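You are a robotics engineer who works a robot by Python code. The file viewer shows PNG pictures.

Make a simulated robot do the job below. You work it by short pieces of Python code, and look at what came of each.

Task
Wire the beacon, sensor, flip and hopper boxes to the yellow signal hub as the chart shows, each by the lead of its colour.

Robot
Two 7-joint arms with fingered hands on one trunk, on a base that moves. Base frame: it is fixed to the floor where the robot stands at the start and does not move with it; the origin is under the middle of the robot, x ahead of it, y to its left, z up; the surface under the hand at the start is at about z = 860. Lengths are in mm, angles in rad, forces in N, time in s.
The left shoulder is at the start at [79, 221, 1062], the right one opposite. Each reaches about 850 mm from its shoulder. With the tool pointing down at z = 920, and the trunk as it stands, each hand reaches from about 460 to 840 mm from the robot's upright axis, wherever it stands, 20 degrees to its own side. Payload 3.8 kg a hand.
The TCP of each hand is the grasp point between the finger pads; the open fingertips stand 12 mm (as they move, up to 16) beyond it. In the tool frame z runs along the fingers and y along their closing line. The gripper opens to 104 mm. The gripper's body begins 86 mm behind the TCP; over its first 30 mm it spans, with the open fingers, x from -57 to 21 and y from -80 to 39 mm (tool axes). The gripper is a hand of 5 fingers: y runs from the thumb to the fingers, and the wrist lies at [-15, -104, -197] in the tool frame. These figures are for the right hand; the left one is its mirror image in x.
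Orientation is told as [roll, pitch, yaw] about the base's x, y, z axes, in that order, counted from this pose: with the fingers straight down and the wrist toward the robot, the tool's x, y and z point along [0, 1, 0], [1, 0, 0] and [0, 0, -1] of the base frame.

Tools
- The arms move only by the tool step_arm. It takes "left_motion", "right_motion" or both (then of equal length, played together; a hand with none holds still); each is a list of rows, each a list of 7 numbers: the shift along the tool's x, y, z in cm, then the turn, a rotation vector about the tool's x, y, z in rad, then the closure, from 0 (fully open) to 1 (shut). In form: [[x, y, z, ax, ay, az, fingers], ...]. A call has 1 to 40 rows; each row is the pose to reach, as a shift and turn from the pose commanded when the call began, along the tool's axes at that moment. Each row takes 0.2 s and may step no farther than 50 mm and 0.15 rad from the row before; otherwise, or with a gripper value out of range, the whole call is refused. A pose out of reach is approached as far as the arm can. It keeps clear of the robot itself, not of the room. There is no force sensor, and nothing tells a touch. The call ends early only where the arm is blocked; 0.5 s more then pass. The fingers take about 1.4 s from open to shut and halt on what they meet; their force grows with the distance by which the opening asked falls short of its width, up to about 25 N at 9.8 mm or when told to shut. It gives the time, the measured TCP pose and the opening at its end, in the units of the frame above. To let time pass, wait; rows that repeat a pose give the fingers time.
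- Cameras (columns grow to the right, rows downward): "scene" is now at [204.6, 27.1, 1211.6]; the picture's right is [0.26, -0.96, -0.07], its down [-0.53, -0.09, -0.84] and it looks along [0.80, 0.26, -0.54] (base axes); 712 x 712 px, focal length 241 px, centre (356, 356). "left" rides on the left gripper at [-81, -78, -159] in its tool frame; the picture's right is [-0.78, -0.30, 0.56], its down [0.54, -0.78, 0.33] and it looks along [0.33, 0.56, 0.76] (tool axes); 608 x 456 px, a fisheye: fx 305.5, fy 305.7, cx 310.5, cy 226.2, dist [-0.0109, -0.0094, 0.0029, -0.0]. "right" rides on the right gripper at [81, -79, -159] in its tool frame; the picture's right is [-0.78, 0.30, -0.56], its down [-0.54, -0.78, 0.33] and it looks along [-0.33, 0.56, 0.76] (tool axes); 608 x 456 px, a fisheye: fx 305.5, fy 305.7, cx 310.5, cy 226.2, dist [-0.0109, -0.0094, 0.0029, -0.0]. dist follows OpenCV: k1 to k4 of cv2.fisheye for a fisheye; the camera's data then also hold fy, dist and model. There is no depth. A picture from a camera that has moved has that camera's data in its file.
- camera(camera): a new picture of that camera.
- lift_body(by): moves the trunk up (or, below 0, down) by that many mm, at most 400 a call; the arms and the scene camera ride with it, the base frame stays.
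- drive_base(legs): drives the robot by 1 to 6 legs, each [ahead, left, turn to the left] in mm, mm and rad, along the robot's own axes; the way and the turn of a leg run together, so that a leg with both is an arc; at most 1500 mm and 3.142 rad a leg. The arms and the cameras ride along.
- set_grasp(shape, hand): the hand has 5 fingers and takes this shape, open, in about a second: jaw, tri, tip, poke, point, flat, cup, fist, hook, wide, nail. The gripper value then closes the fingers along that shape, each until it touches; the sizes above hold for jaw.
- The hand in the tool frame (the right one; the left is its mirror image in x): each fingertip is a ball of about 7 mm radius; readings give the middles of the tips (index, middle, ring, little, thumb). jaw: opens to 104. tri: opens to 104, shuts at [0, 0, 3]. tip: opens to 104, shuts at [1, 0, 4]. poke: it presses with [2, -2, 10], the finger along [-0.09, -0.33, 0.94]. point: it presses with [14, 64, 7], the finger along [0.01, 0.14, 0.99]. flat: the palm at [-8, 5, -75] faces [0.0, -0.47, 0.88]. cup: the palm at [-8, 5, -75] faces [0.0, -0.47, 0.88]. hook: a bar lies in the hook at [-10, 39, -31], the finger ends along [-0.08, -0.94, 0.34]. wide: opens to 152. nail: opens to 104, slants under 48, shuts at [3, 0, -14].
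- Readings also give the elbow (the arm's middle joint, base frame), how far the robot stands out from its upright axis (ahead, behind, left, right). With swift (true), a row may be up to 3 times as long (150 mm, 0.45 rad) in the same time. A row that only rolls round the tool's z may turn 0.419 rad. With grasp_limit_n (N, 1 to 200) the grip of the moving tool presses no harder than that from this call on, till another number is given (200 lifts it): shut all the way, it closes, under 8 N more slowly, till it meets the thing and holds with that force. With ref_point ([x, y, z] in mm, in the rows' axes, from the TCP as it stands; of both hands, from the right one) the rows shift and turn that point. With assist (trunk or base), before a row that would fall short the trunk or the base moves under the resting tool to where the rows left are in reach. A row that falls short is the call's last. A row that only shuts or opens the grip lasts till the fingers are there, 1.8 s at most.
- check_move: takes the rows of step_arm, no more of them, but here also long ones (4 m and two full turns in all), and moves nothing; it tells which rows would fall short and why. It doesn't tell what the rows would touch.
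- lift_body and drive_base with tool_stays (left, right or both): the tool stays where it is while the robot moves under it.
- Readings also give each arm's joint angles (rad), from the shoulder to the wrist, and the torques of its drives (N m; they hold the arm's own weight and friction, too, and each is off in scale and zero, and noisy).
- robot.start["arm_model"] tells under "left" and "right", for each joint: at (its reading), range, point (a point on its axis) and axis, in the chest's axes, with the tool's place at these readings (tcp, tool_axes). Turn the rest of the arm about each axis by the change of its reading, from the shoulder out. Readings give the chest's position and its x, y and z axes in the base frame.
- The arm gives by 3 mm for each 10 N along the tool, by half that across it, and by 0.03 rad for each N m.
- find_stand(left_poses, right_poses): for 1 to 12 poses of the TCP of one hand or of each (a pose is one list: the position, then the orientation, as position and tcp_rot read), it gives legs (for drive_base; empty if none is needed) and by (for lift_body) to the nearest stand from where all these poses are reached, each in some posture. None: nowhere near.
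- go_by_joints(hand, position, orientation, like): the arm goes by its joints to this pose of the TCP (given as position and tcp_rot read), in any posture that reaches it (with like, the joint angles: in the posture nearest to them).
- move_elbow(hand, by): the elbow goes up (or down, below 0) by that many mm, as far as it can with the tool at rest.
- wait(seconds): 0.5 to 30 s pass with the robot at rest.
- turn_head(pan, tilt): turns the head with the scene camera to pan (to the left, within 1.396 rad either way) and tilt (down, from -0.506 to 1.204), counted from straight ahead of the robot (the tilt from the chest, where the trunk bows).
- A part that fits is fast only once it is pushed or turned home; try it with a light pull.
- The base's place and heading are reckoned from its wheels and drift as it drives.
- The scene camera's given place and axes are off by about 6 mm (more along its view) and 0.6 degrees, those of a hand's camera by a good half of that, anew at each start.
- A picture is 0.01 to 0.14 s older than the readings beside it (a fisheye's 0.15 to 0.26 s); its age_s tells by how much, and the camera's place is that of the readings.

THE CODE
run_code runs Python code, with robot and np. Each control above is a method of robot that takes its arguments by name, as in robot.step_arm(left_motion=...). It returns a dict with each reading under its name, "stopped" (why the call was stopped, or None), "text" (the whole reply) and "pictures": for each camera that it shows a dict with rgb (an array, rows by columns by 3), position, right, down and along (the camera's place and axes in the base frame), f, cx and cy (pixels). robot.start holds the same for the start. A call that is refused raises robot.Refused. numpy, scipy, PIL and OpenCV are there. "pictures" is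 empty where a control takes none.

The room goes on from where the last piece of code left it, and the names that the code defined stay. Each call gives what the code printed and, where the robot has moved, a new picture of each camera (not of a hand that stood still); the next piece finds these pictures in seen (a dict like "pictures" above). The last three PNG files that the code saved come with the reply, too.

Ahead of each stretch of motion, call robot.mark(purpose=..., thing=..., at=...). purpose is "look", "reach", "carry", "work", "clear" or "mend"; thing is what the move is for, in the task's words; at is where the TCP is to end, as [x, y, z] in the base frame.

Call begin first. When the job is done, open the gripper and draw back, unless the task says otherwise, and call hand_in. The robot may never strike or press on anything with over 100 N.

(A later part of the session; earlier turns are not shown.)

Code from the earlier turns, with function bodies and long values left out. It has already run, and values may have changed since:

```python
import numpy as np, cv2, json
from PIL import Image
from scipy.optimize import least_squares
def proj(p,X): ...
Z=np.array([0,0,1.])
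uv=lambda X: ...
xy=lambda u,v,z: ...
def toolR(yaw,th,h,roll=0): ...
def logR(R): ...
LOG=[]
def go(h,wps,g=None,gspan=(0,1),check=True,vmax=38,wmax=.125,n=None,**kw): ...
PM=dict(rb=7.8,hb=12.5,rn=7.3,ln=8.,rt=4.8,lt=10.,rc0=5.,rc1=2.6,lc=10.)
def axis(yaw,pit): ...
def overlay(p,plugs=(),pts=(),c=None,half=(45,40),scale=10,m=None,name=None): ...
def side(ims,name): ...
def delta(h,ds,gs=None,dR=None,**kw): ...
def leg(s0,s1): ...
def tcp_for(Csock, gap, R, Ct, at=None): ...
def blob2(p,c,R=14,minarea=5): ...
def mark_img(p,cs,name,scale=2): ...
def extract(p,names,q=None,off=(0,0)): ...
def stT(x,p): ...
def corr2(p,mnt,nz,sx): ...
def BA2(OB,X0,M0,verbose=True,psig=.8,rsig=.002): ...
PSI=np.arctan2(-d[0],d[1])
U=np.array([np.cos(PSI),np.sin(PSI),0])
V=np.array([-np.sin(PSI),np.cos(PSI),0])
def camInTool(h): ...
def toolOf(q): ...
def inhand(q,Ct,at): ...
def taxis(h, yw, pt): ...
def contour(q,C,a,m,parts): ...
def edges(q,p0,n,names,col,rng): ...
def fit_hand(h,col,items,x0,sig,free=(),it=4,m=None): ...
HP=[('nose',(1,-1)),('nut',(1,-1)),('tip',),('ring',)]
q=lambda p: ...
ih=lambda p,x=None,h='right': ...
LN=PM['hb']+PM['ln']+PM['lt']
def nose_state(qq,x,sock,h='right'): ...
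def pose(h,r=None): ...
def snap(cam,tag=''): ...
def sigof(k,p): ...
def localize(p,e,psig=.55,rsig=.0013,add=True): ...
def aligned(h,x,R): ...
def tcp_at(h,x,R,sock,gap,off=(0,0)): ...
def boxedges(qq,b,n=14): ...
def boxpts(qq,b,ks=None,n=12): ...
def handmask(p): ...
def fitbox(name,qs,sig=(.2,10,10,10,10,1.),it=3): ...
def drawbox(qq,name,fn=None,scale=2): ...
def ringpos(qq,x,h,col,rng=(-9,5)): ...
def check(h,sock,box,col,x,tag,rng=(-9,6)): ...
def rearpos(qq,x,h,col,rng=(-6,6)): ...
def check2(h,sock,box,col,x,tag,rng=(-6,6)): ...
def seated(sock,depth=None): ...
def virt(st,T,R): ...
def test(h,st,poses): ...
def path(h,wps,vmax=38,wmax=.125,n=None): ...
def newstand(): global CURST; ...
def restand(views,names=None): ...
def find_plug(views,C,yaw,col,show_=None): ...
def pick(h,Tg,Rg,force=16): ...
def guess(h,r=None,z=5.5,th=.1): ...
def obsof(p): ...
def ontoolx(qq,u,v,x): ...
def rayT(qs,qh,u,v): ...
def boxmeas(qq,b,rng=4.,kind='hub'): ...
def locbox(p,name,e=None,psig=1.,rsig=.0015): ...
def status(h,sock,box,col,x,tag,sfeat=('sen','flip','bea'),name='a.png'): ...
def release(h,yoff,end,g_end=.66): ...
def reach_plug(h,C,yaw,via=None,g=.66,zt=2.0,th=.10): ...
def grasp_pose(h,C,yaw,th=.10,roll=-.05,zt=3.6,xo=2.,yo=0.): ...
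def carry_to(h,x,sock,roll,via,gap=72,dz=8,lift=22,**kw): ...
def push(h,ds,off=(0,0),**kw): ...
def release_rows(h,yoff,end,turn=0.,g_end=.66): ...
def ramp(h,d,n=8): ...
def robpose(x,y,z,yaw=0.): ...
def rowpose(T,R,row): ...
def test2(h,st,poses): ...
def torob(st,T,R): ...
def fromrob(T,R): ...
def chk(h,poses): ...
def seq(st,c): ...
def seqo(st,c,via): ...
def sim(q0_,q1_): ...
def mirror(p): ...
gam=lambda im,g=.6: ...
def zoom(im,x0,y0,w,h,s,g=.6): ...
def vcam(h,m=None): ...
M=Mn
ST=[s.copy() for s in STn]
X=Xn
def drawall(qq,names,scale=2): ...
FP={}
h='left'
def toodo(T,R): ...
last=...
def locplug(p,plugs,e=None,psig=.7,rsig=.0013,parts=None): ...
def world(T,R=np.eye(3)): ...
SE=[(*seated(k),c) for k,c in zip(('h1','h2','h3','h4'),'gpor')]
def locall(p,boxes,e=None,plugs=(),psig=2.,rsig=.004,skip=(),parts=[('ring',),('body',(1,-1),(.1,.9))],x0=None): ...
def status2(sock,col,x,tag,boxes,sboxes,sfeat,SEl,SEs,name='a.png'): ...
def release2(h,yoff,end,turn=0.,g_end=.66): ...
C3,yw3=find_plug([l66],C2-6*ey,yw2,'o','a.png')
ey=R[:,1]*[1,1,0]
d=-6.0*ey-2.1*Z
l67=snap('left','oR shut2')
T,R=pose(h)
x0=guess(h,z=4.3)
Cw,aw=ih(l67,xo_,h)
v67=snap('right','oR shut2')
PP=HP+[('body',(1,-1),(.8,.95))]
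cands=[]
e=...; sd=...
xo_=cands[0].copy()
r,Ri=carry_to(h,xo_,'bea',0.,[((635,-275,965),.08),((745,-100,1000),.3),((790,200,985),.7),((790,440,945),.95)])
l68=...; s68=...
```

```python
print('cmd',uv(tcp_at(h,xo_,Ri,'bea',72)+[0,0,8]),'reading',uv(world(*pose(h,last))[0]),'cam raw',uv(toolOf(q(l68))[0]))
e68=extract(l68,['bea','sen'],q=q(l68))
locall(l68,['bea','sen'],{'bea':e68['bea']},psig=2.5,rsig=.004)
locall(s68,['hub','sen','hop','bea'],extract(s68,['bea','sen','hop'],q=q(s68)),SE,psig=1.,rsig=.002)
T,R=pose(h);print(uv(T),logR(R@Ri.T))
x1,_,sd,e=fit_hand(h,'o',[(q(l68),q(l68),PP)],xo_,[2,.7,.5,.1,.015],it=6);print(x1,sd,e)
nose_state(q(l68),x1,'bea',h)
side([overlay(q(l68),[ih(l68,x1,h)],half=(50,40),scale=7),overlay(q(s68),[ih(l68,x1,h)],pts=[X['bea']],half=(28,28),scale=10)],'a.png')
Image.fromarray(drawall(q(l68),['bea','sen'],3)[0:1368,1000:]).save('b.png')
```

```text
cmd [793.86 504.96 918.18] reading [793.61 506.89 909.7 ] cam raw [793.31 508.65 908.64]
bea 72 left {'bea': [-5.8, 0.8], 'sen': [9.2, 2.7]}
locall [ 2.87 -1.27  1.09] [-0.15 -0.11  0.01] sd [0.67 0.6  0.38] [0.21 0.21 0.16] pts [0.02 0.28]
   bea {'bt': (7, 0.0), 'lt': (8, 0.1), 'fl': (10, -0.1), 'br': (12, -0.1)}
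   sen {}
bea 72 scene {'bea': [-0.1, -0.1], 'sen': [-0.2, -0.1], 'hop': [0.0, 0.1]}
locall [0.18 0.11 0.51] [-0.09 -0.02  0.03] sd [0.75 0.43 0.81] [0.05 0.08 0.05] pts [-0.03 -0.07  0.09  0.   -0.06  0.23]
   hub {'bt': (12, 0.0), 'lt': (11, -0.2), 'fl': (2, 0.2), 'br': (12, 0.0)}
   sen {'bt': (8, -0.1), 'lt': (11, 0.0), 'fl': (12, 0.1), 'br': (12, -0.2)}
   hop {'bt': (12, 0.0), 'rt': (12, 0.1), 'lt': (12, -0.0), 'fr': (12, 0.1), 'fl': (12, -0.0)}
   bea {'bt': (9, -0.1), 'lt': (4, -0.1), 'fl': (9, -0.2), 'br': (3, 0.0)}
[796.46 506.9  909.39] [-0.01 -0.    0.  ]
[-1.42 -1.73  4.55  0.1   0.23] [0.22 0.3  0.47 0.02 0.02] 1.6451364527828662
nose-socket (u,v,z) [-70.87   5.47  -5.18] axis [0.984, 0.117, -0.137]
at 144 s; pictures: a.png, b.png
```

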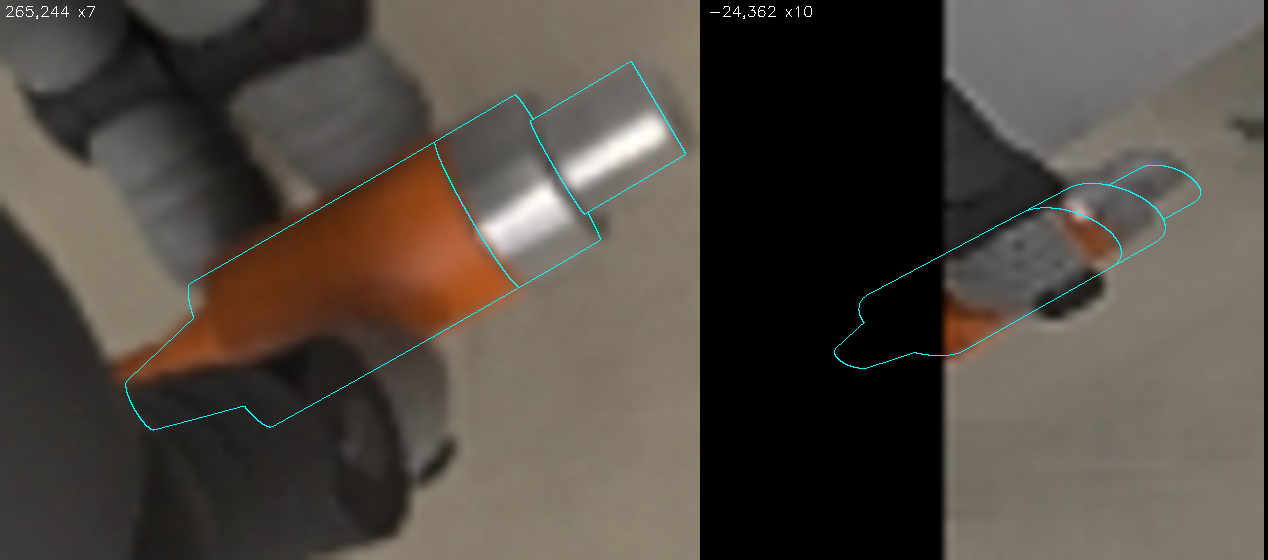

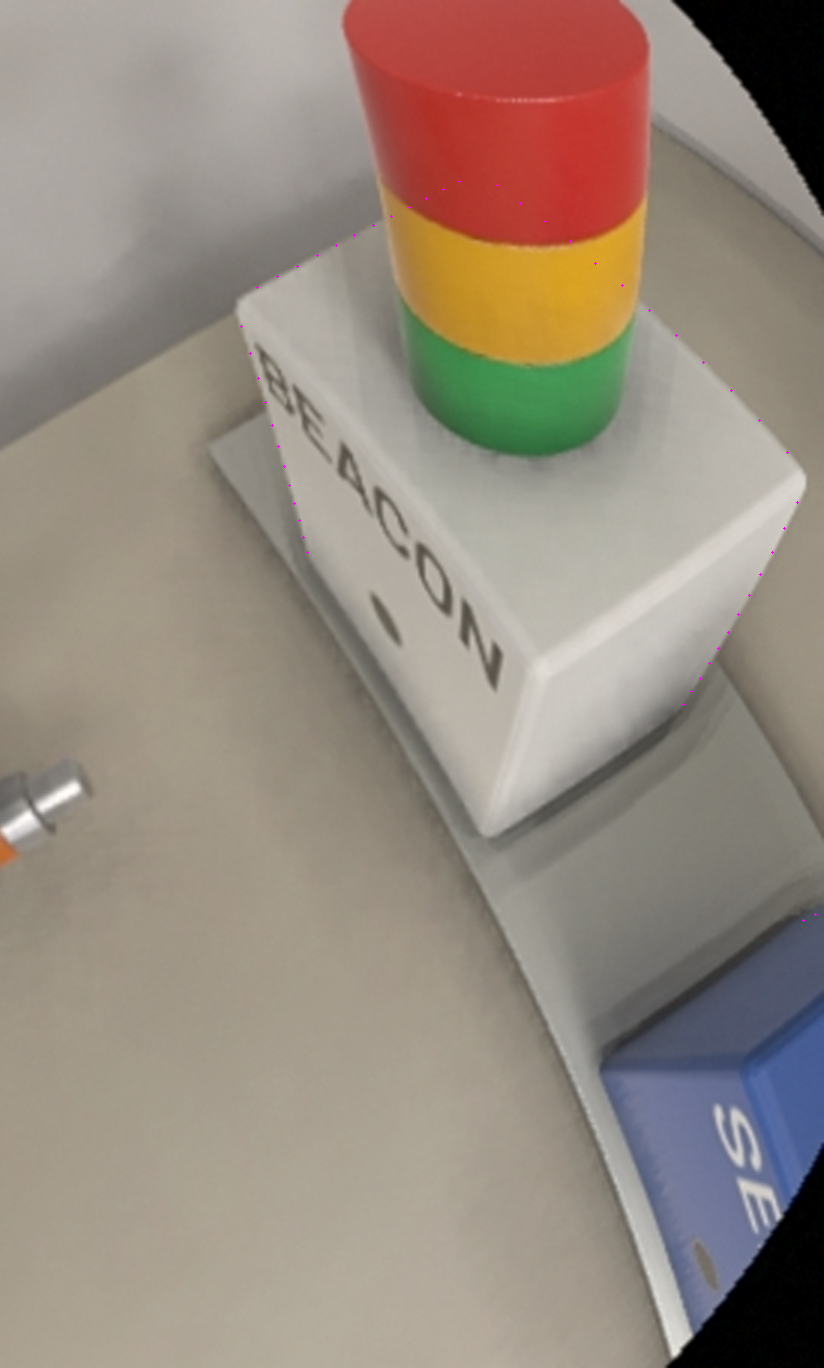

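```python
def fit_fix(h,col,p,x0,parts,freei=(0,1,3),it=6):
    x=np.array(x0,float);qq=q(p);fi=list(freei)
    def cont(x): return contour(qq,*inhand(qq,x[:3],taxis(h,x[3],x[4])),PM,parts)
    for k in range(it):
        p0,n,nm=cont(x);e,w=edges(qq,p0,n,nm,col,3. if k==0 else 1.8)
        def f(y):
            xx=x.copy();xx[fi]=y;p0,n,_=cont(xx);return ((p0-e)*n).sum(1)*w/.35
        s=least_squares(f,x[fi],loss='soft_l1',x_scale=np.array([1,1,1,.03,.03])[fi]);x[fi]=s.x
    return x,np.sqrt(np.mean(s.fun**2)),(s.fun*.35).round(1),nm
cands=[]
for z0,pt in((4.6,.05),(4.6,.1),(4.6,.15)):
    xx,e,rr,nm=fit_fix(h,'o',l68,np.r_[-2.3,-1.6,z0,0.02,pt],PP);print(xx.round(3),round(e,2),{k:rr[np.array(nm)==k].tolist() for k in dict.fromkeys(nm)});nose_state(q(l68),xx,'bea',h);cands.append(xx)
Image.fromarray(np.vstack([np.hstack([overlay(q(l68),[ih(l68,xx,h)],c=(325,277),half=(48,30),scale=5) for xx in cands]),np.hstack([overlay(q(s68),[ih(l68,xx,h)],c=(14,383),half=(16,12),scale=15) for xx in cands])])).save('a.png')
t=np.linspace(0,6.28,25)
Image.fromarray(overlay(q(l68),pts=[xy(930.5+20*np.cos(a),503.4+20*np.sin(a),z) for a in t for z in(961,1019)],c=(505,85),half=(70,85),scale=5)).save('b.png')
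```

```text
[-3.32 -2.84  4.6   0.12  0.05] 1.71 {'nose': [1.4, 0.8, 0.4, 0.6, -0.0, 0.1, -0.0, -0.0], 'nut': [-0.4, -0.6, 0.0, -1.1, -0.1, -0.2, -0.6, -0.8], 'tip': [-0.3, -0.0, 0.2, 0.2, 0.2], 'ring': [1.2, 0.8, 0.3, -0.2, -0.9, -1.2, -1.2], 'body': [0.2, -0.1, -0.5, -0.6, 0.2, 0.2, 0.2, 0.2]}
nose-socket (u,v,z) [-68.77   5.08   0.78] axis [0.989, 0.138, 0.046]
[-3.05 -1.51  4.6   0.01  0.1 ] 0.77 {'nose': [0.1, 0.2, 0.0, 0.1, -0.2, -0.1, -0.1, 0.1], 'nut': [-0.2, -0.1, -0.1, 0.4, 0.6, 0.5, 0.3, 0.1], 'tip': [0.2, 0.3, 0.4, 0.2, -0.0], 'ring': [0.2, -0.0, -0.1, -0.2, -0.3, -0.2, 0.0], 'body': [-0.2, -0.2, -0.3, -0.7, -0.1, 0.2, 0.2, 0.6]}
nose-socket (u,v,z) [-68.75   3.05  -0.8 ] axis [0.999, 0.033, -0.002]
[-2.45 -1.55  4.6   0.04  0.15] 0.83 {'nose': [0.0, 0.1, 0.0, 0.0, -0.2, -0.1, -0.0, 0.0], 'nut': [-0.2, -0.1, -0.2, 0.2, 0.6, 0.6, 0.3, 0.2], 'tip': [0.5, 0.9, -0.0, -0.0, -0.0], 'ring': [0.3, 0.0, -0.2, -0.2, -0.3, -0.1, 0.1], 'body': [-0.2, -0.3, -0.3, -0.5, -0.1, 0.1, 0.3, 0.4]}
nose-socket (u,v,z) [-69.43   3.9   -2.45] axis [0.997, 0.061, -0.053]
at 144 s; pictures: a.png, b.png
```

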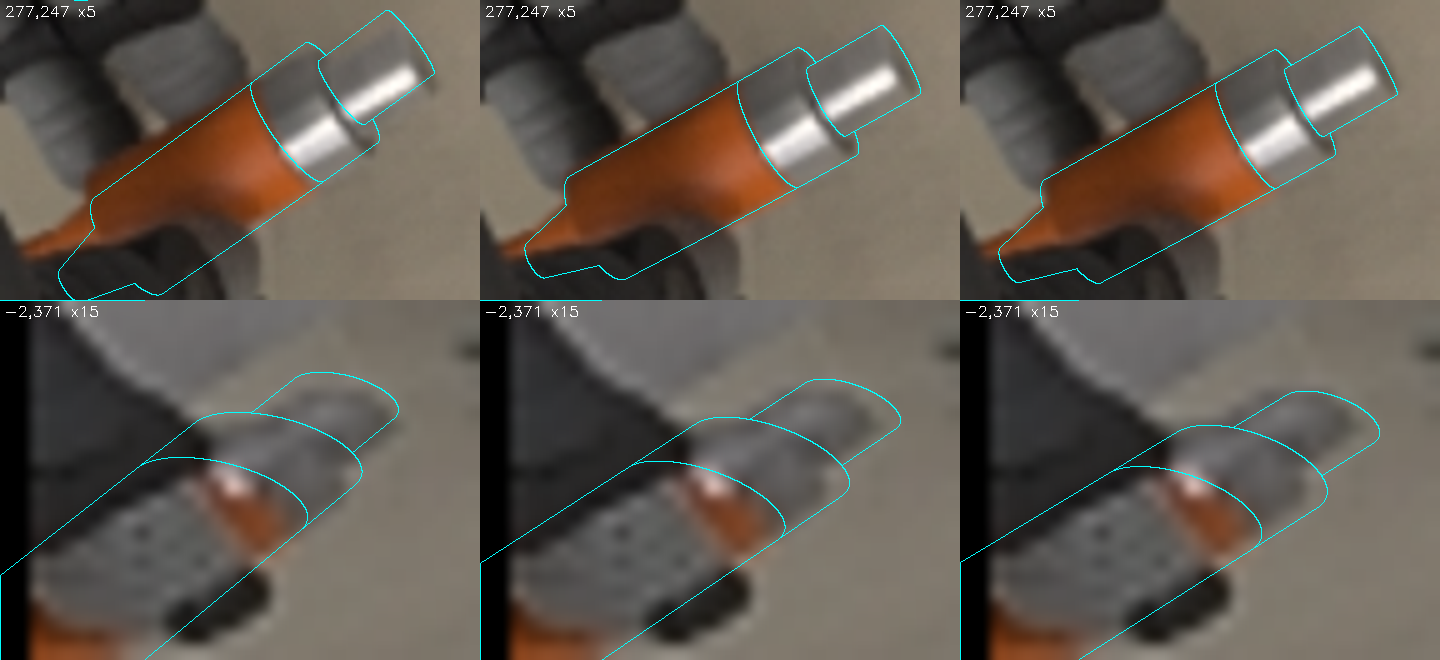

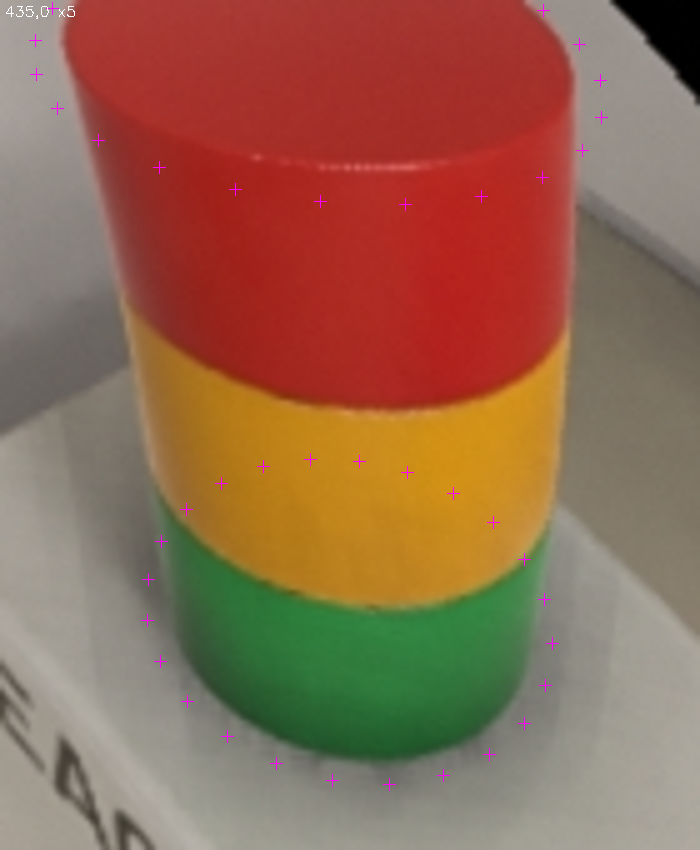

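```python
xo2=cands[1].copy();print(xo2)
Ri=aligned(h,xo2,toolR(PSI+np.pi/2,.10,'left',0.));print(logR(Ri@pose(h)[1].T))
go(h,[(tcp_at(h,xo2,Ri,'bea',38,(0,.4)),Ri),(tcp_at(h,xo2,Ri,'bea',6,(0,.4)),Ri)],vmax=22)
l69=snap('left','bea 5');s69=snap('scene','bea 5')
locall(l69,['bea','sen'],None,psig=2.5,rsig=.003);nose_state(q(l69),xo2,'bea',h)
locall(s69,['hub','sen','hop','bea'],extract(s69,['sen','hop'],q=q(s69)),SE,psig=1.,rsig=.002)
side([overlay(q(l69),[ih(l69,xo2,h)],half=(50,40),scale=7),overlay(q(s69),[ih(l69,xo2,h)],pts=[X['bea']],half=(22,18),scale=16)],'a.png')
Image.fromarray(drawall(q(l69),['bea','sen'],3)[0:1368,700:]).save('b.png')
```

```text
[-3.05 -1.51  4.6   0.01  0.1 ]
[ 0.01  0.   -0.03]
t 145.2 stopped None left [605.4, 791.8, 910.7] [-0.104, 0.0, 1.945] w 10.1 tips [[-8.8, 10.5, 3.7], [8.2, 11.6, 3.4], [-1.0, -13.0, 2.4]] q [2.306, 1.464, -1.988, 1.066, 0.955, -1.47, 1.466] elbow [338.9, 496.2, 1076.7]
locall [ 1.68  1.59 -1.12] [ 0.01 -0.04 -0.15] sd [0.32 0.36 0.32] [0.14 0.13 0.07] pts []
   bea {'ft': (8, -0.0), 'bt': (8, -0.1), 'lt': (1, 0.0), 'fr': (12, -0.5), 'br': (12, -0.9)}
   sen {'ft': (1, 0.5), 'bt': (1, 0.3), 'fl': (12, -0.3), 'bl': (9, -0.7)}
nose-socket (u,v,z) [-6.17  0.26  0.25] axis [1.0, -0.005, 0.005]
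bea 5 scene {'sen': [-0.3, -0.0], 'hop': [0.0, 0.2]}
locall [0.29 0.06 0.62] [-0.09 -0.01  0.03] sd [0.78 0.49 0.85] [0.06 0.09 0.06] pts [ 0.15 -0.   -0.04  0.11]
   hub {'bt': (12, -0.0), 'lt': (12, -0.2), 'fl': (2, 0.2), 'br': (12, 0.0)}
   sen {'bt': (8, 0.0), 'lt': (10, -0.0), 'fl': (12, 0.1), 'br': (12, -0.3)}
   hop {'bt': (12, -0.0), 'rt': (12, 0.1), 'lt': (12, 0.2), 'fr': (12, 0.0), 'fl': (12, 0.0)}
   bea {'bt': (9, -0.0), 'lt': (3, -1.4), 'fl': (3, 0.2), 'br': (4, 0.1)}
at 145 s; pictures: scene, left, a.png, b.png
```

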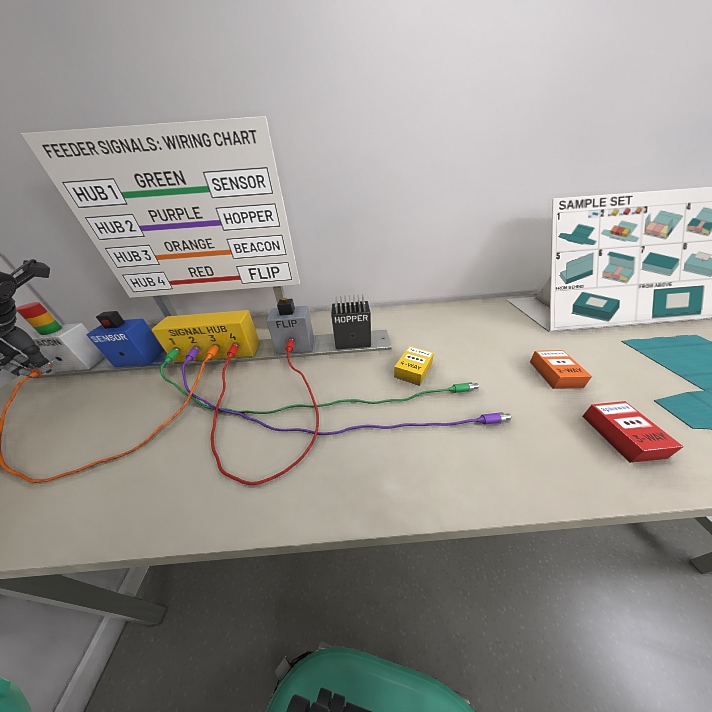

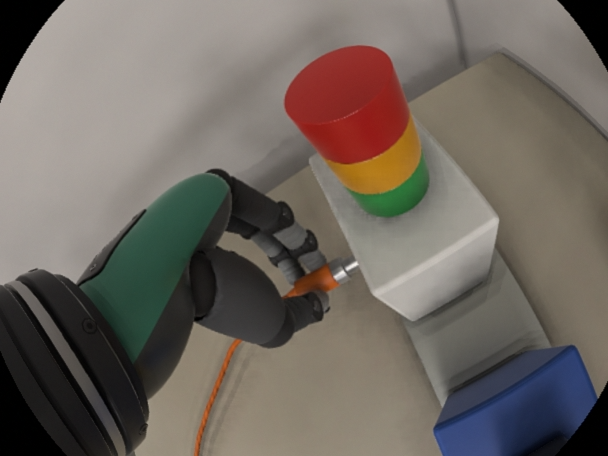

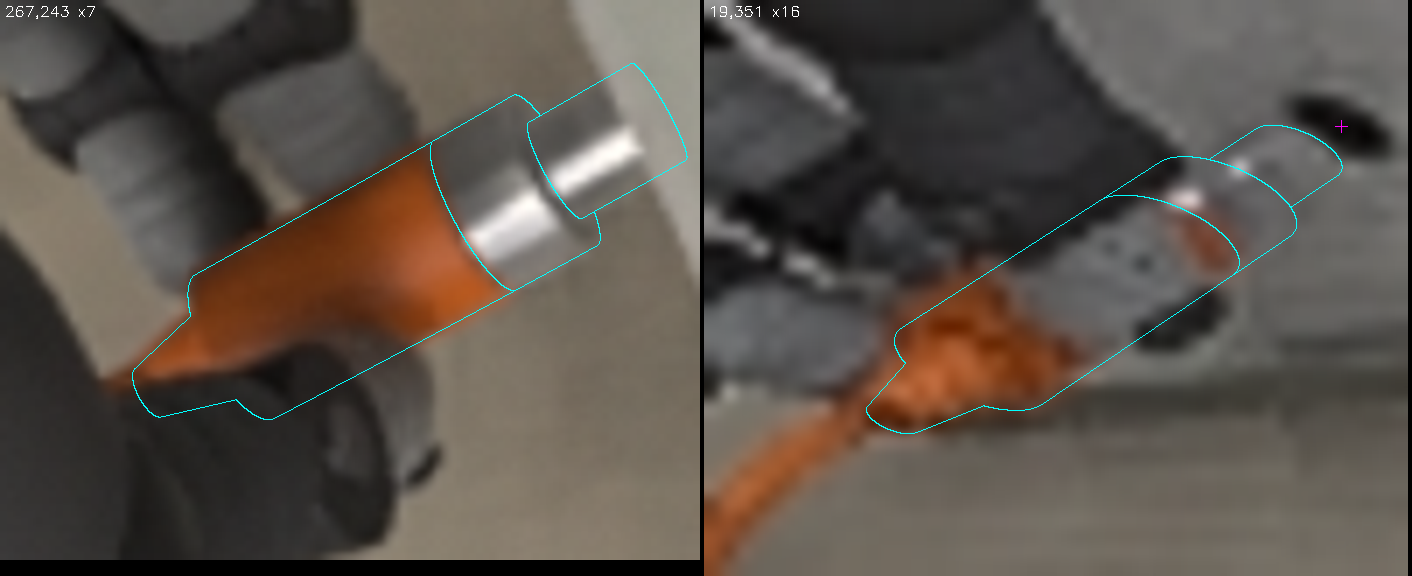

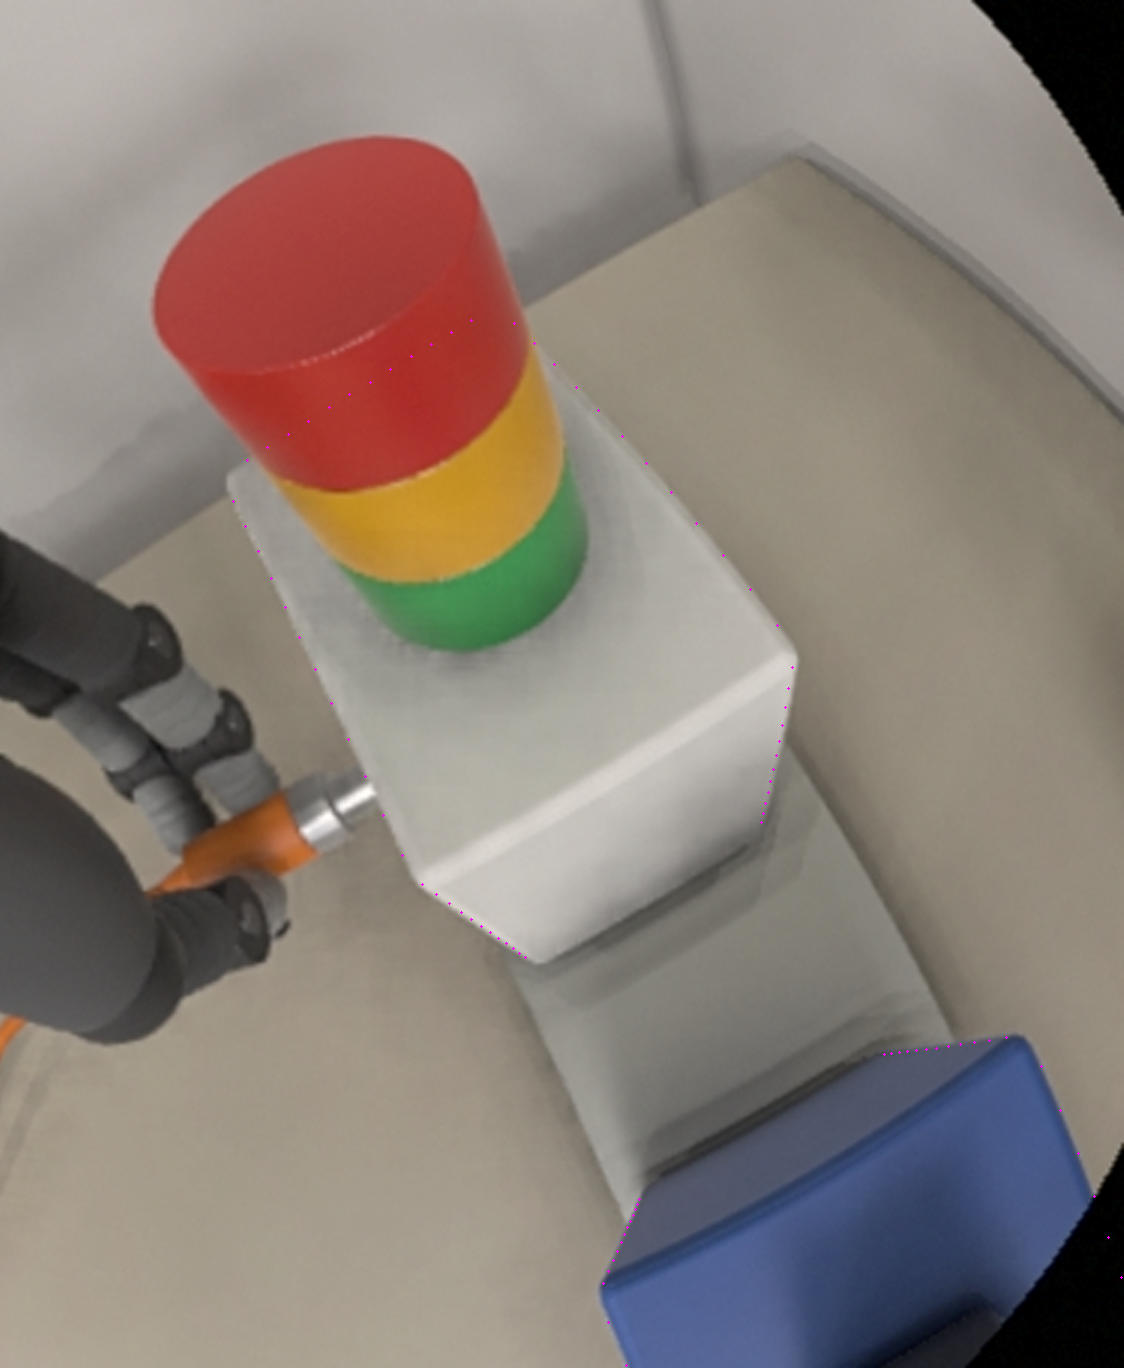

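```python
robot.mark(purpose='work',thing='orange lead plug into the beacon box socket',at=[float(a) for a in toodo(X['bea']-24*U,np.eye(3))[0]])
print('rear0',rearpos(q(l69),xo2,h,'o'),'ring0',ringpos(q(l69),xo2,h,'o',(-3,3)),last['left_joint torques'])
push(h,(2.7,6,9,11.2,12),(-.2,.2))
BE=(['bea','sen'],['hub','sen','hop','bea'],['sen','hop'],[],SE)
l70,s70,xn=status2('bea','o',xo2,'bea in',*BE)
```

```text
rear0 0.4000000000001336 ring0 -0.10000000000002096 [9.48, -8.2, 6.54, 0.89, -0.73, 0.14, 0.11]
every row is in reach
t 146.4 stopped None left [613.9, 794.4, 911.6] [-0.1, 0.0, 1.946] w 10.1 tips [[-8.7, 9.6, 4.2], [8.2, 11.6, 3.4], [1.2, -12.6, 1.5]] q [2.276, 1.412, -1.991, 0.993, 0.986, -1.445, 1.456] elbow [353.7, 494.2, 1084.4]
locall [1.93 1.4  0.42] [-0.   -0.26 -0.11] sd [0.47 0.47 0.51] [0.18 0.18 0.09] pts []
   bea {'ft': (1, -0.5), 'bt': (9, -0.0), 'fr': (12, -0.6), 'br': (12, -1.0)}
   sen {'ft': (1, 0.4), 'bt': (2, 0.1), 'fl': (12, -0.4), 'bl': (7, -0.9)}
bea in scene {'sen': [-0.2, -0.1], 'hop': [-0.1, 0.3]}
locall [0.15 0.61 0.77] [-0.12 -0.01 -0.01] sd [0.76 0.52 0.92] [0.06 0.09 0.06] pts [-0.06  0.04  0.04  0.04]
   hub {'bt': (12, -0.0), 'lt': (12, -0.1), 'fl': (2, 0.1), 'br': (12, 0.0)}
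   sen {'bt': (8, 0.0), 'lt': (10, 0.1), 'fl': (12, 0.2), 'br': (12, -0.4)}
   hop {'bt': (12, -0.1), 'rt': (12, 0.1), 'lt': (12, 0.1), 'fr': (12, 0.1), 'fl': (12, 0.0)}
   bea {'bt': (9, 0.1), 'lt': (4, -1.5), 'fl': (6, -1.1), 'br': (4, -0.1)}
slide in hand: rear -0.35 ring -0.45
nose-socket (u,v,z) [2.38 0.59 1.13] axis [1.0, -0.002, 0.005]
tool-socket [-32.56   2.21   5.23] torques [10.22, -9.25, 6.98, 0.82, -0.6, 0.99, 0.21]
at 146 s; pictures: scene, left, a.png
```

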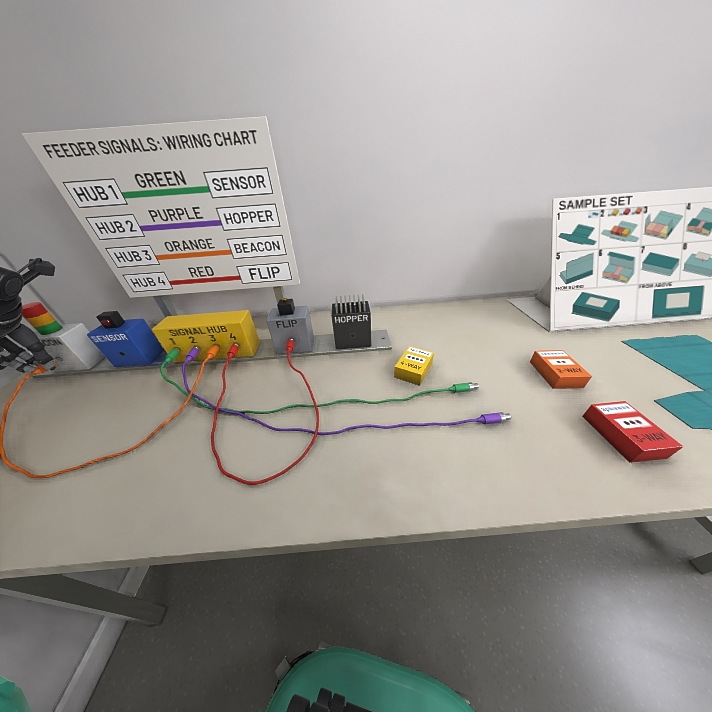

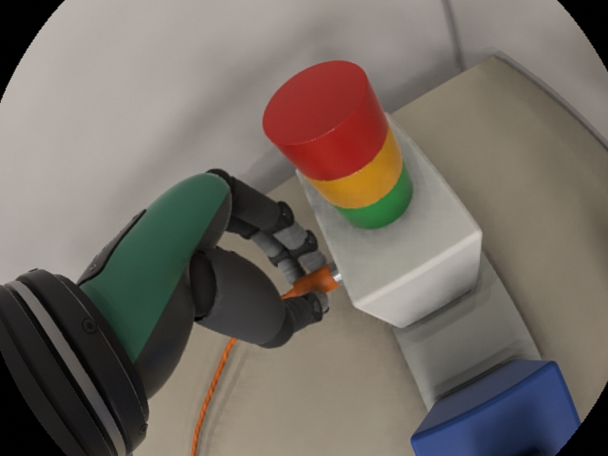

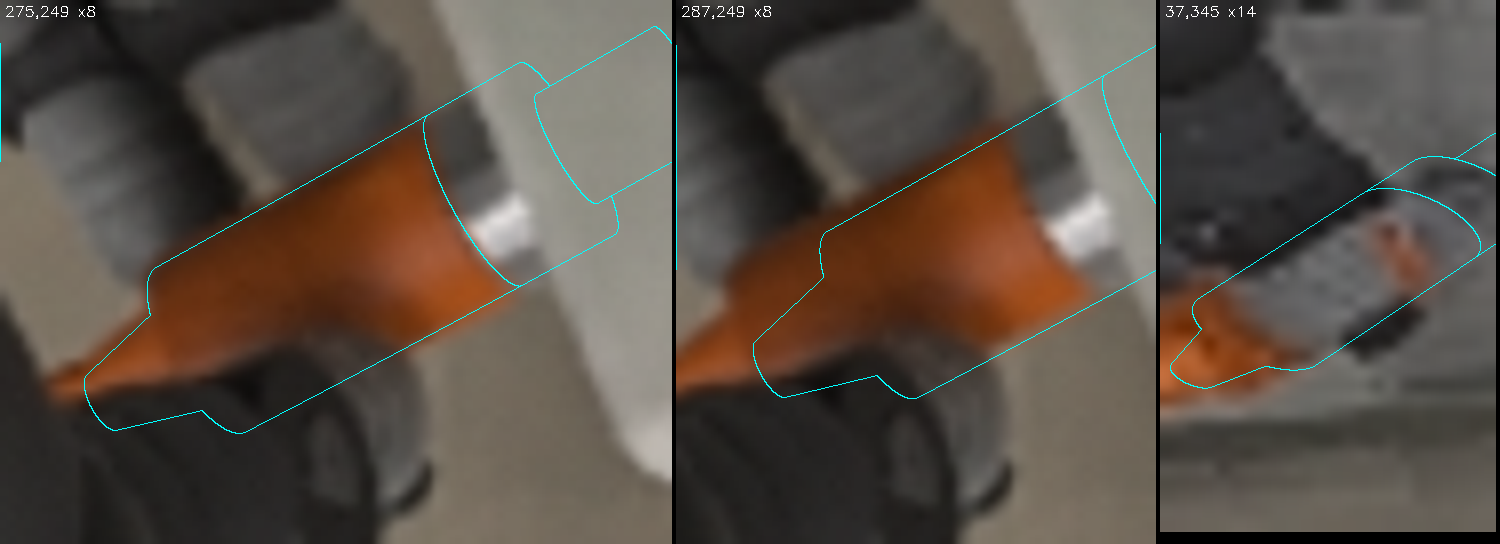

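```python
push(h,(3,6,9,11.8,13.8,14.6),(-.4,-.7),grasp_limit_n=20)
l71,s71,xn=status2('bea','o',xo2,'bea home',*BE)
```

```text
every row is in reach
t 147.7 stopped None left [619.1, 799.9, 910.1] [-0.094, 0.0, 1.952] w 8.4 tips [[-8.1, 9.2, 3.8], [9.0, 11.0, 4.1], [3.2, -12.6, 2.3]] q [2.239, 1.358, -1.991, 0.911, 1.021, -1.421, 1.442] elbow [368.6, 487.3, 1087.8]
locall [ 1.29  0.38 -1.02] [ 0.06 -0.32 -0.03] sd [0.5  0.53 0.64] [0.21 0.2  0.08] pts []
   bea {'bt': (10, 0.1), 'lt': (1, -0.5), 'fr': (11, -1.0), 'br': (12, -0.6)}
   sen {'bt': (2, 0.1), 'fl': (12, -0.4), 'bl': (7, -0.6)}
bea home scene {'sen': [-0.1, -0.0], 'hop': [-0.0, 0.3]}
locall [0.13 0.38 0.8 ] [-0.11 -0.01  0.01] sd [0.75 0.5  0.92] [0.06 0.09 0.06] pts [0.02 0.01 0.01 0.11]
   hub {'bt': (12, -0.1), 'lt': (12, -0.1), 'fl': (3, -0.4), 'br': (12, 0.0)}
   sen {'bt': (8, -0.1), 'lt': (10, -0.0), 'fl': (12, 0.1), 'br': (12, -0.3)}
   hop {'bt': (12, -0.0), 'rt': (12, 0.1), 'lt': (12, 0.1), 'fr': (12, 0.1), 'fl': (12, 0.0)}
   bea {'bt': (9, -0.1), 'lt': (2, -1.7), 'fl': (9, -0.2), 'br': (5, 0.0)}
slide in hand: rear -2.95 ring -4.95
nose-socket (u,v,z) [6.19 3.28 0.7 ] axis [1.0, 0.005, -0.001]
tool-socket [-26.14   4.67   5.01] torques [12.67, -14.29, 8.42, 2.9, 0.15, 3.65, 0.54]
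at 148 s; pictures: scene, left, a.png
```

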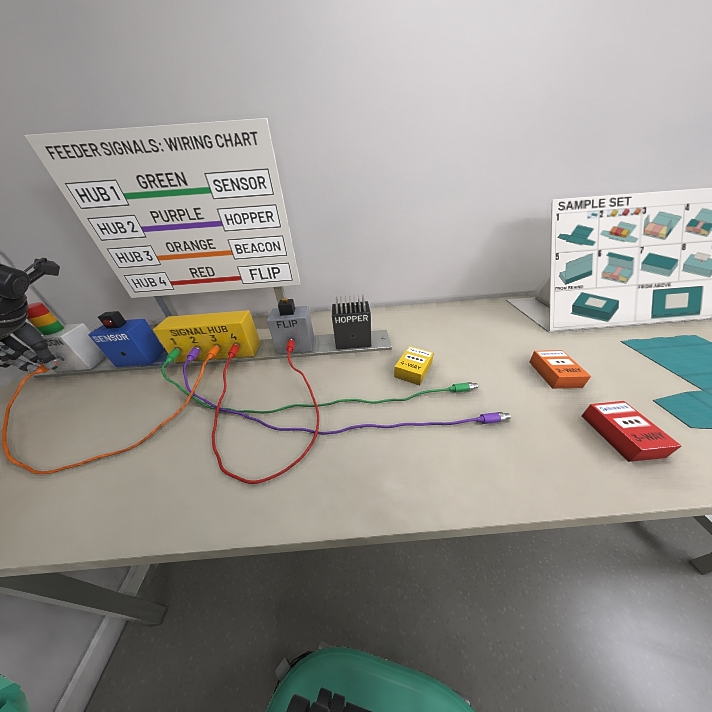

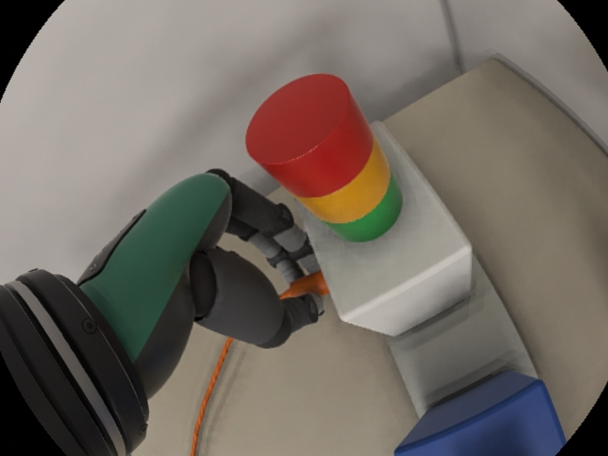

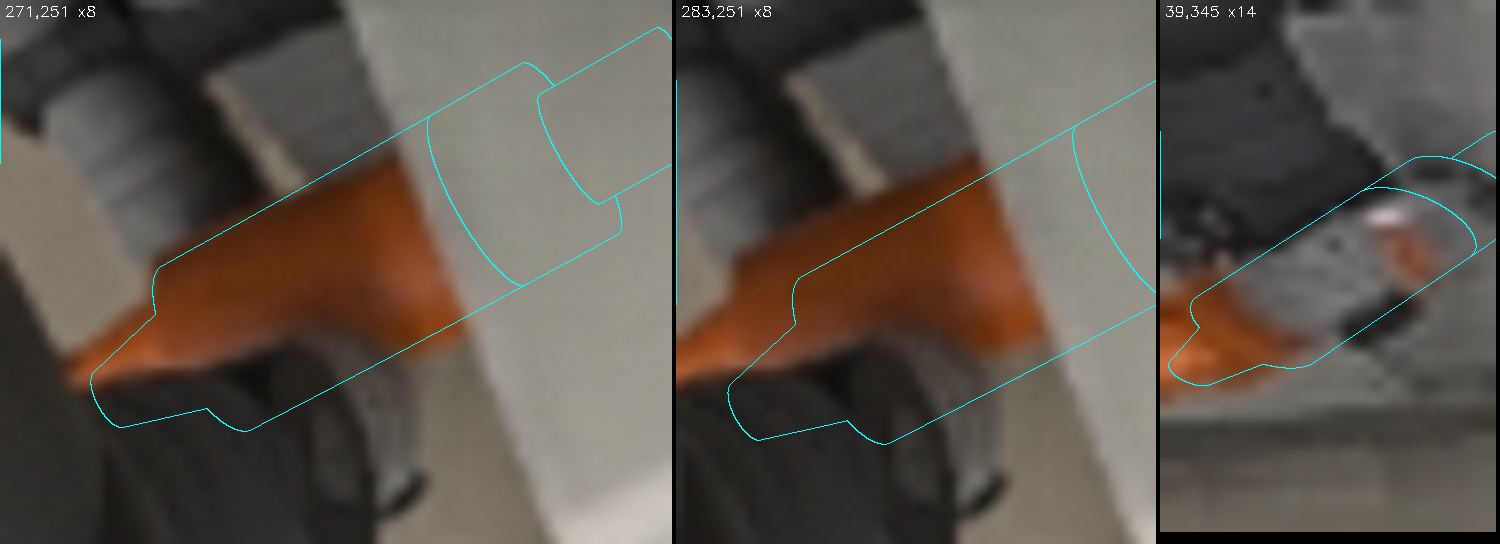

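```python
def insock(sock,d,yw,pt,pv=3.):
    a_=U*np.cos(yw)*np.cos(pt)+V*np.sin(yw)*np.cos(pt)+Z*np.sin(pt);return X[sock]+pv*U+(d-pv-LN)*a_,a_
hy=[insock('bea',5.5,-.085,0),insock('bea',5.5,-.04,-.09),insock('bea',5.5,0,-.17)]
Image.fromarray(np.vstack([np.hstack([overlay(q(l71),[x_],c=(305,283),half=(40,25),scale=6) for x_ in hy]),np.hstack([overlay(q(s71),[x_],c=(46,367),half=(20,14),scale=12) for x_ in hy])])).save('a.png')
for s_ in(s69,s70,s71): print(proj(q(s_),X['bea']))
side([gam(overlay(q(s_),pts=[X['bea']],c=proj(q(s_),X['bea'])+[-11,7],half=(20,14),scale=12),.7) for s_ in(s69,s70,s71)],'b.png')
for r in LOG[-3:]: print(uv(world(*pose(h,r))[0]-X['bea']),r['left_tcp_rot'],r['left_joint torques'],r['chest position'],r['robot x, y, heading'])
```

```text
[ 58.85 358.89]
[ 58.96 358.87]
[ 60.62 358.79]
[-42.7    1.38   4.86] [-0.104, 0.0, 1.945] [9.48, -8.2, 6.54, 0.89, -0.73, 0.14, 0.11] [301.7, -22.1, 1070.9] [261.4, -26.5, 0.112]
[-33.85   0.56   5.76] [-0.1, 0.0, 1.946] [10.22, -9.25, 6.98, 0.82, -0.6, 0.99, 0.21] [301.4, -22.1, 1070.9] [261.4, -26.5, 0.112]
[-26.95   3.68   4.26] [-0.094, 0.0, 1.952] [12.67, -14.29, 8.42, 2.9, 0.15, 3.65, 0.54] [300.5, -23.4, 1070.9] [261.3, -26.5, 0.112]
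at 148 s; pictures: a.png, b.png
```

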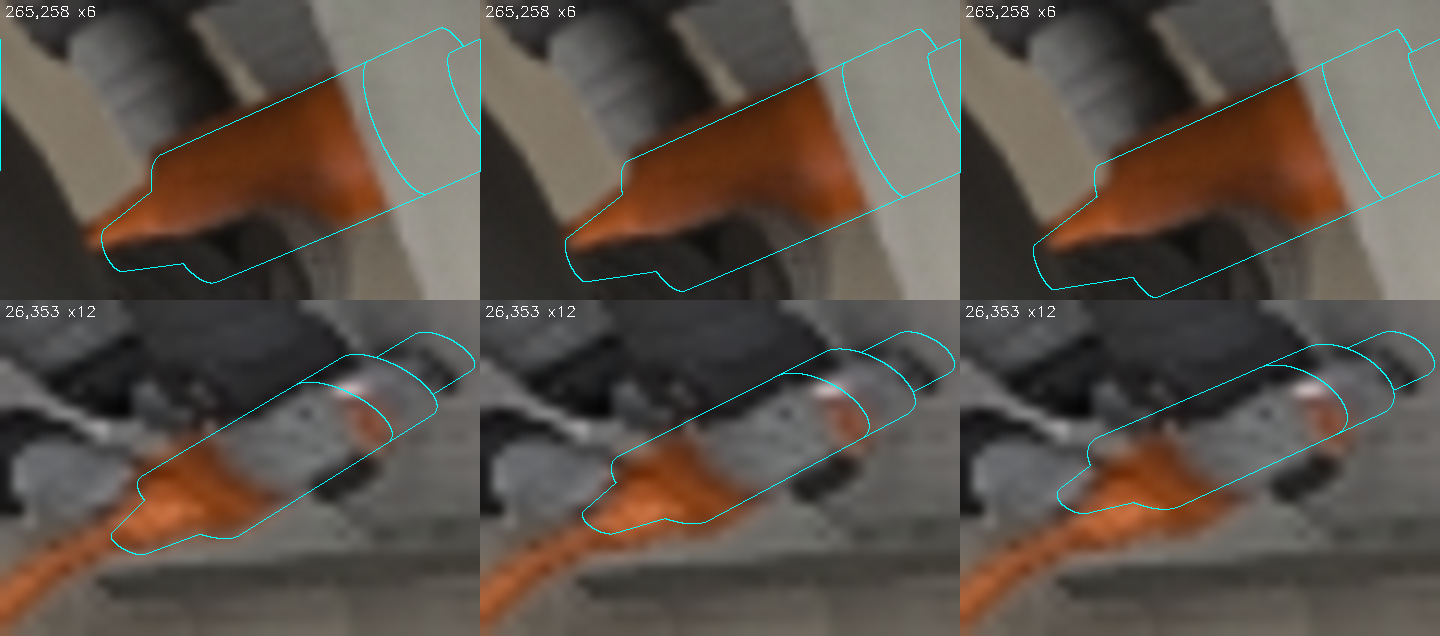

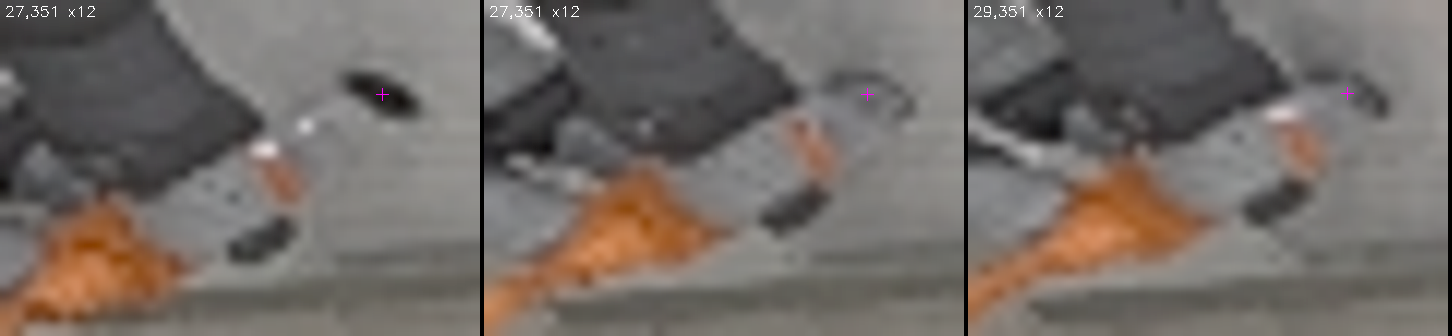

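```python
delta(h,[xy(-3,-1.8,0),xy(-3.5,-3.2,0),xy(-1.5,-3.3,0),xy(1,-3.3,0),xy(2.3,-3.3,0),xy(2.6,-3.3,0)],grasp_limit_n=20)
l72,s72,xn=status2('bea','o',xo2,'bea home2',*BE)
```

```text
t 149.0 stopped None left [625.0, 798.4, 911.3] [-0.098, -0.001, 1.951] w 8.9 tips [[-8.6, 10.7, 4.2], [9.0, 11.0, 4.1], [1.2, -12.7, 2.2]] q [2.227, 1.344, -1.986, 0.899, 1.028, -1.419, 1.447] elbow [375.2, 490.8, 1086.4]
locall [-0.1   0.95  0.36] [ 0.13 -0.48  0.04] sd [0.5  0.57 0.62] [0.24 0.21 0.08] pts []
   bea {'bt': (11, 0.2), 'lt': (1, -0.4), 'fr': (8, -0.9), 'br': (12, -0.5)}
   sen {'bt': (3, 0.4), 'fl': (12, -0.2), 'bl': (5, -0.7)}
bea home2 scene {'sen': [-0.2, -0.1], 'hop': [-0.1, 0.2]}
locall [ 0.27 -0.17  0.73] [-0.1  -0.01  0.07] sd [0.81 0.51 0.9 ] [0.06 0.09 0.06] pts [ 0.21 -0.01  0.02  0.18]
   hub {'bt': (12, 0.0), 'lt': (12, -0.2), 'fl': (2, -0.0), 'br': (12, 0.1)}
   sen {'bt': (8, 0.1), 'lt': (10, -0.1), 'fl': (12, 0.0), 'br': (12, -0.3)}
   hop {'bt': (12, -0.1), 'rt': (12, 0.1), 'lt': (12, 0.2), 'fr': (12, 0.1), 'fl': (12, 0.1)}
   bea {'bt': (9, 0.0), 'lt': (2, -1.5), 'fl': (5, 1.2), 'br': (4, 0.1)}
slide in hand: rear -2.95 ring -1.0
nose-socket (u,v,z) [11.24 -0.4  -0.  ] axis [1.0, 0.005, 0.004]
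tool-socket [-21.11   0.98   4.14] torques [12.77, -13.78, 8.58, 2.39, 0.01, 3.34, 0.52]
at 149 s; pictures: scene, left, a.png
```

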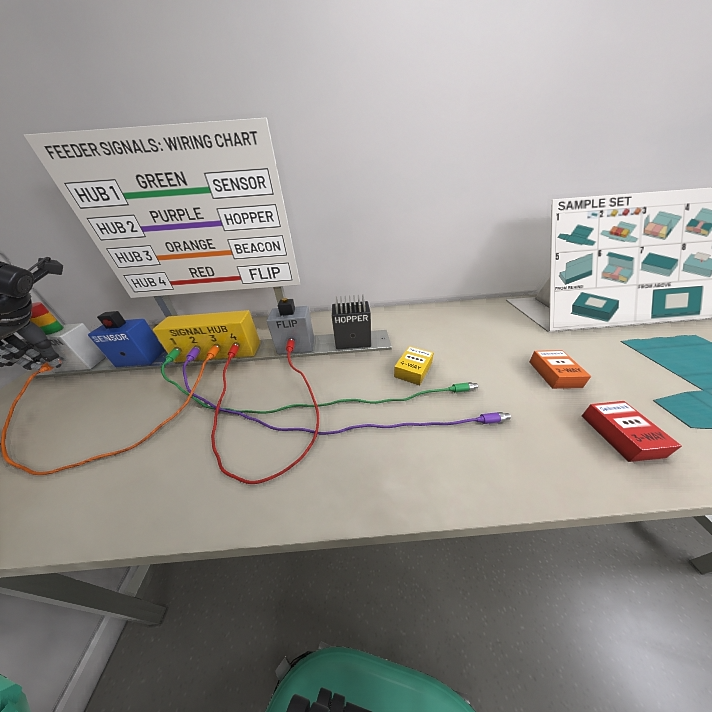

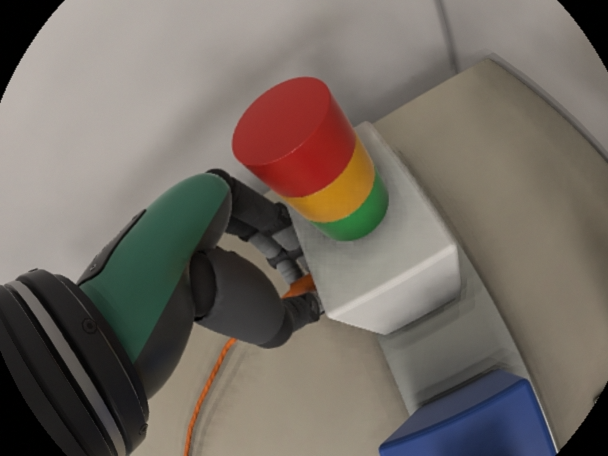

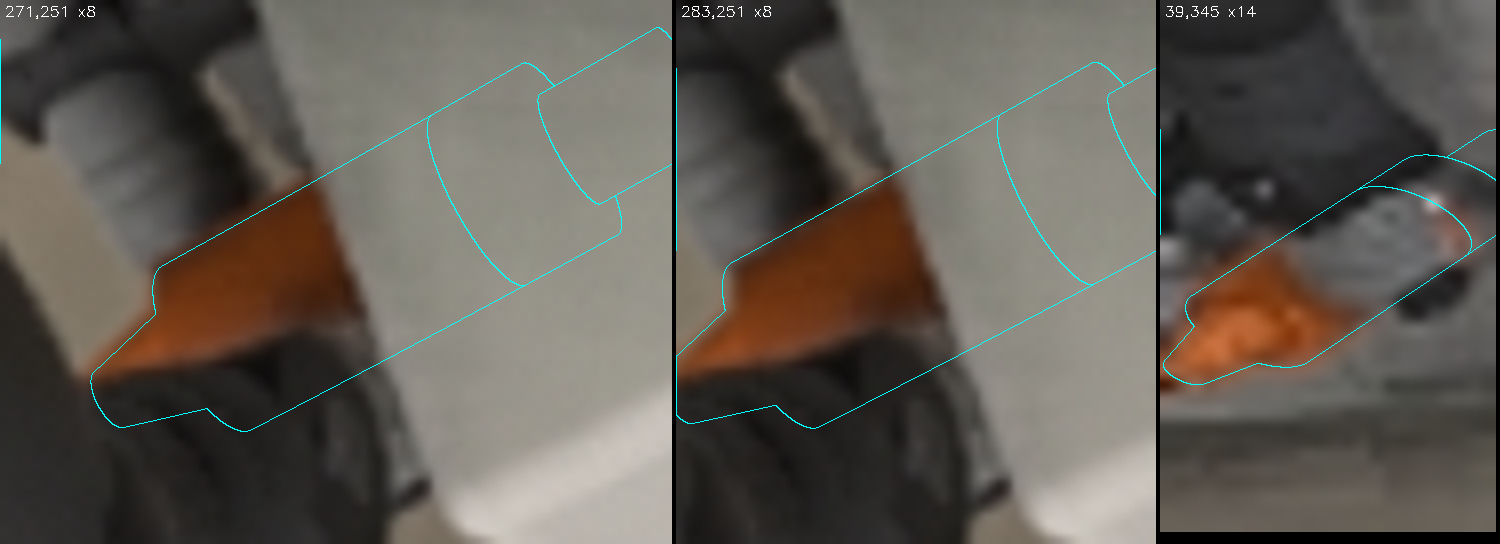

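```python
robot.mark(purpose='work',thing='orange lead plug in the beacon box, light pull check',at=[float(a) for a in toodo(X['bea']-28*U,np.eye(3))[0]])
delta(h,[xy(a,b,0) for a,b in((-4,1),(-8.5,2.2),(-12.3,3.2),(-14.8,3.7),(-15.4,3.8))],grasp_limit_n=4)
l73,s73,xn=status2('bea','o',xo2,'bea pull',*BE)
```

```text
t 150.5 stopped None left [618.6, 796.7, 910.3] [-0.104, 0.001, 1.941] w 10.9 tips [[-8.6, 10.7, 4.2], [7.9, 10.7, 4.2], [-2.8, -15.2, 2.9]] q [2.251, 1.401, -1.97, 0.979, 0.99, -1.435, 1.454] elbow [360.0, 489.2, 1080.4]
locall [1.9  1.15 1.24] [ 0.06 -0.51 -0.04] sd [0.7  0.62 1.05] [0.24 0.25 0.09] pts []
   bea {'bt': (9, -0.0), 'fr': (11, -0.7), 'br': (12, -0.5)}
   sen {'bt': (3, 0.1), 'fl': (12, -0.3), 'bl': (7, -0.7)}
bea pull scene {'sen': [-0.2, 0.0], 'hop': [-0.1, 0.3]}
locall [ 0.39 -0.35  0.66] [-0.08 -0.01  0.06] sd [0.84 0.48 0.84] [0.06 0.09 0.06] pts [ 0.1  -0.03 -0.04  0.12]
   hub {'bt': (12, -0.0), 'lt': (12, -0.2), 'fl': (2, 0.1), 'br': (12, 0.1)}
   sen {'bt': (8, 0.1), 'lt': (10, -0.1), 'fl': (12, -0.0), 'br': (12, -0.2)}
   hop {'bt': (12, -0.1), 'rt': (12, 0.1), 'lt': (12, -0.0), 'fr': (12, -0.0), 'fl': (12, 0.1)}
   bea {'bt': (9, 0.0), 'lt': (2, -1.7), 'fl': (10, 0.5), 'br': (4, 0.1)}
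slide in hand: rear 2.3 ring 2.5
nose-socket (u,v,z) [11.28 -0.49  1.14] axis [1.0, -0.007, 0.013]
tool-socket [-26.34   1.31   4.9 ] torques [9.07, -6.11, 5.2, -0.73, -0.82, -0.58, -0.01]
at 150 s; pictures: scene, left, a.png
```

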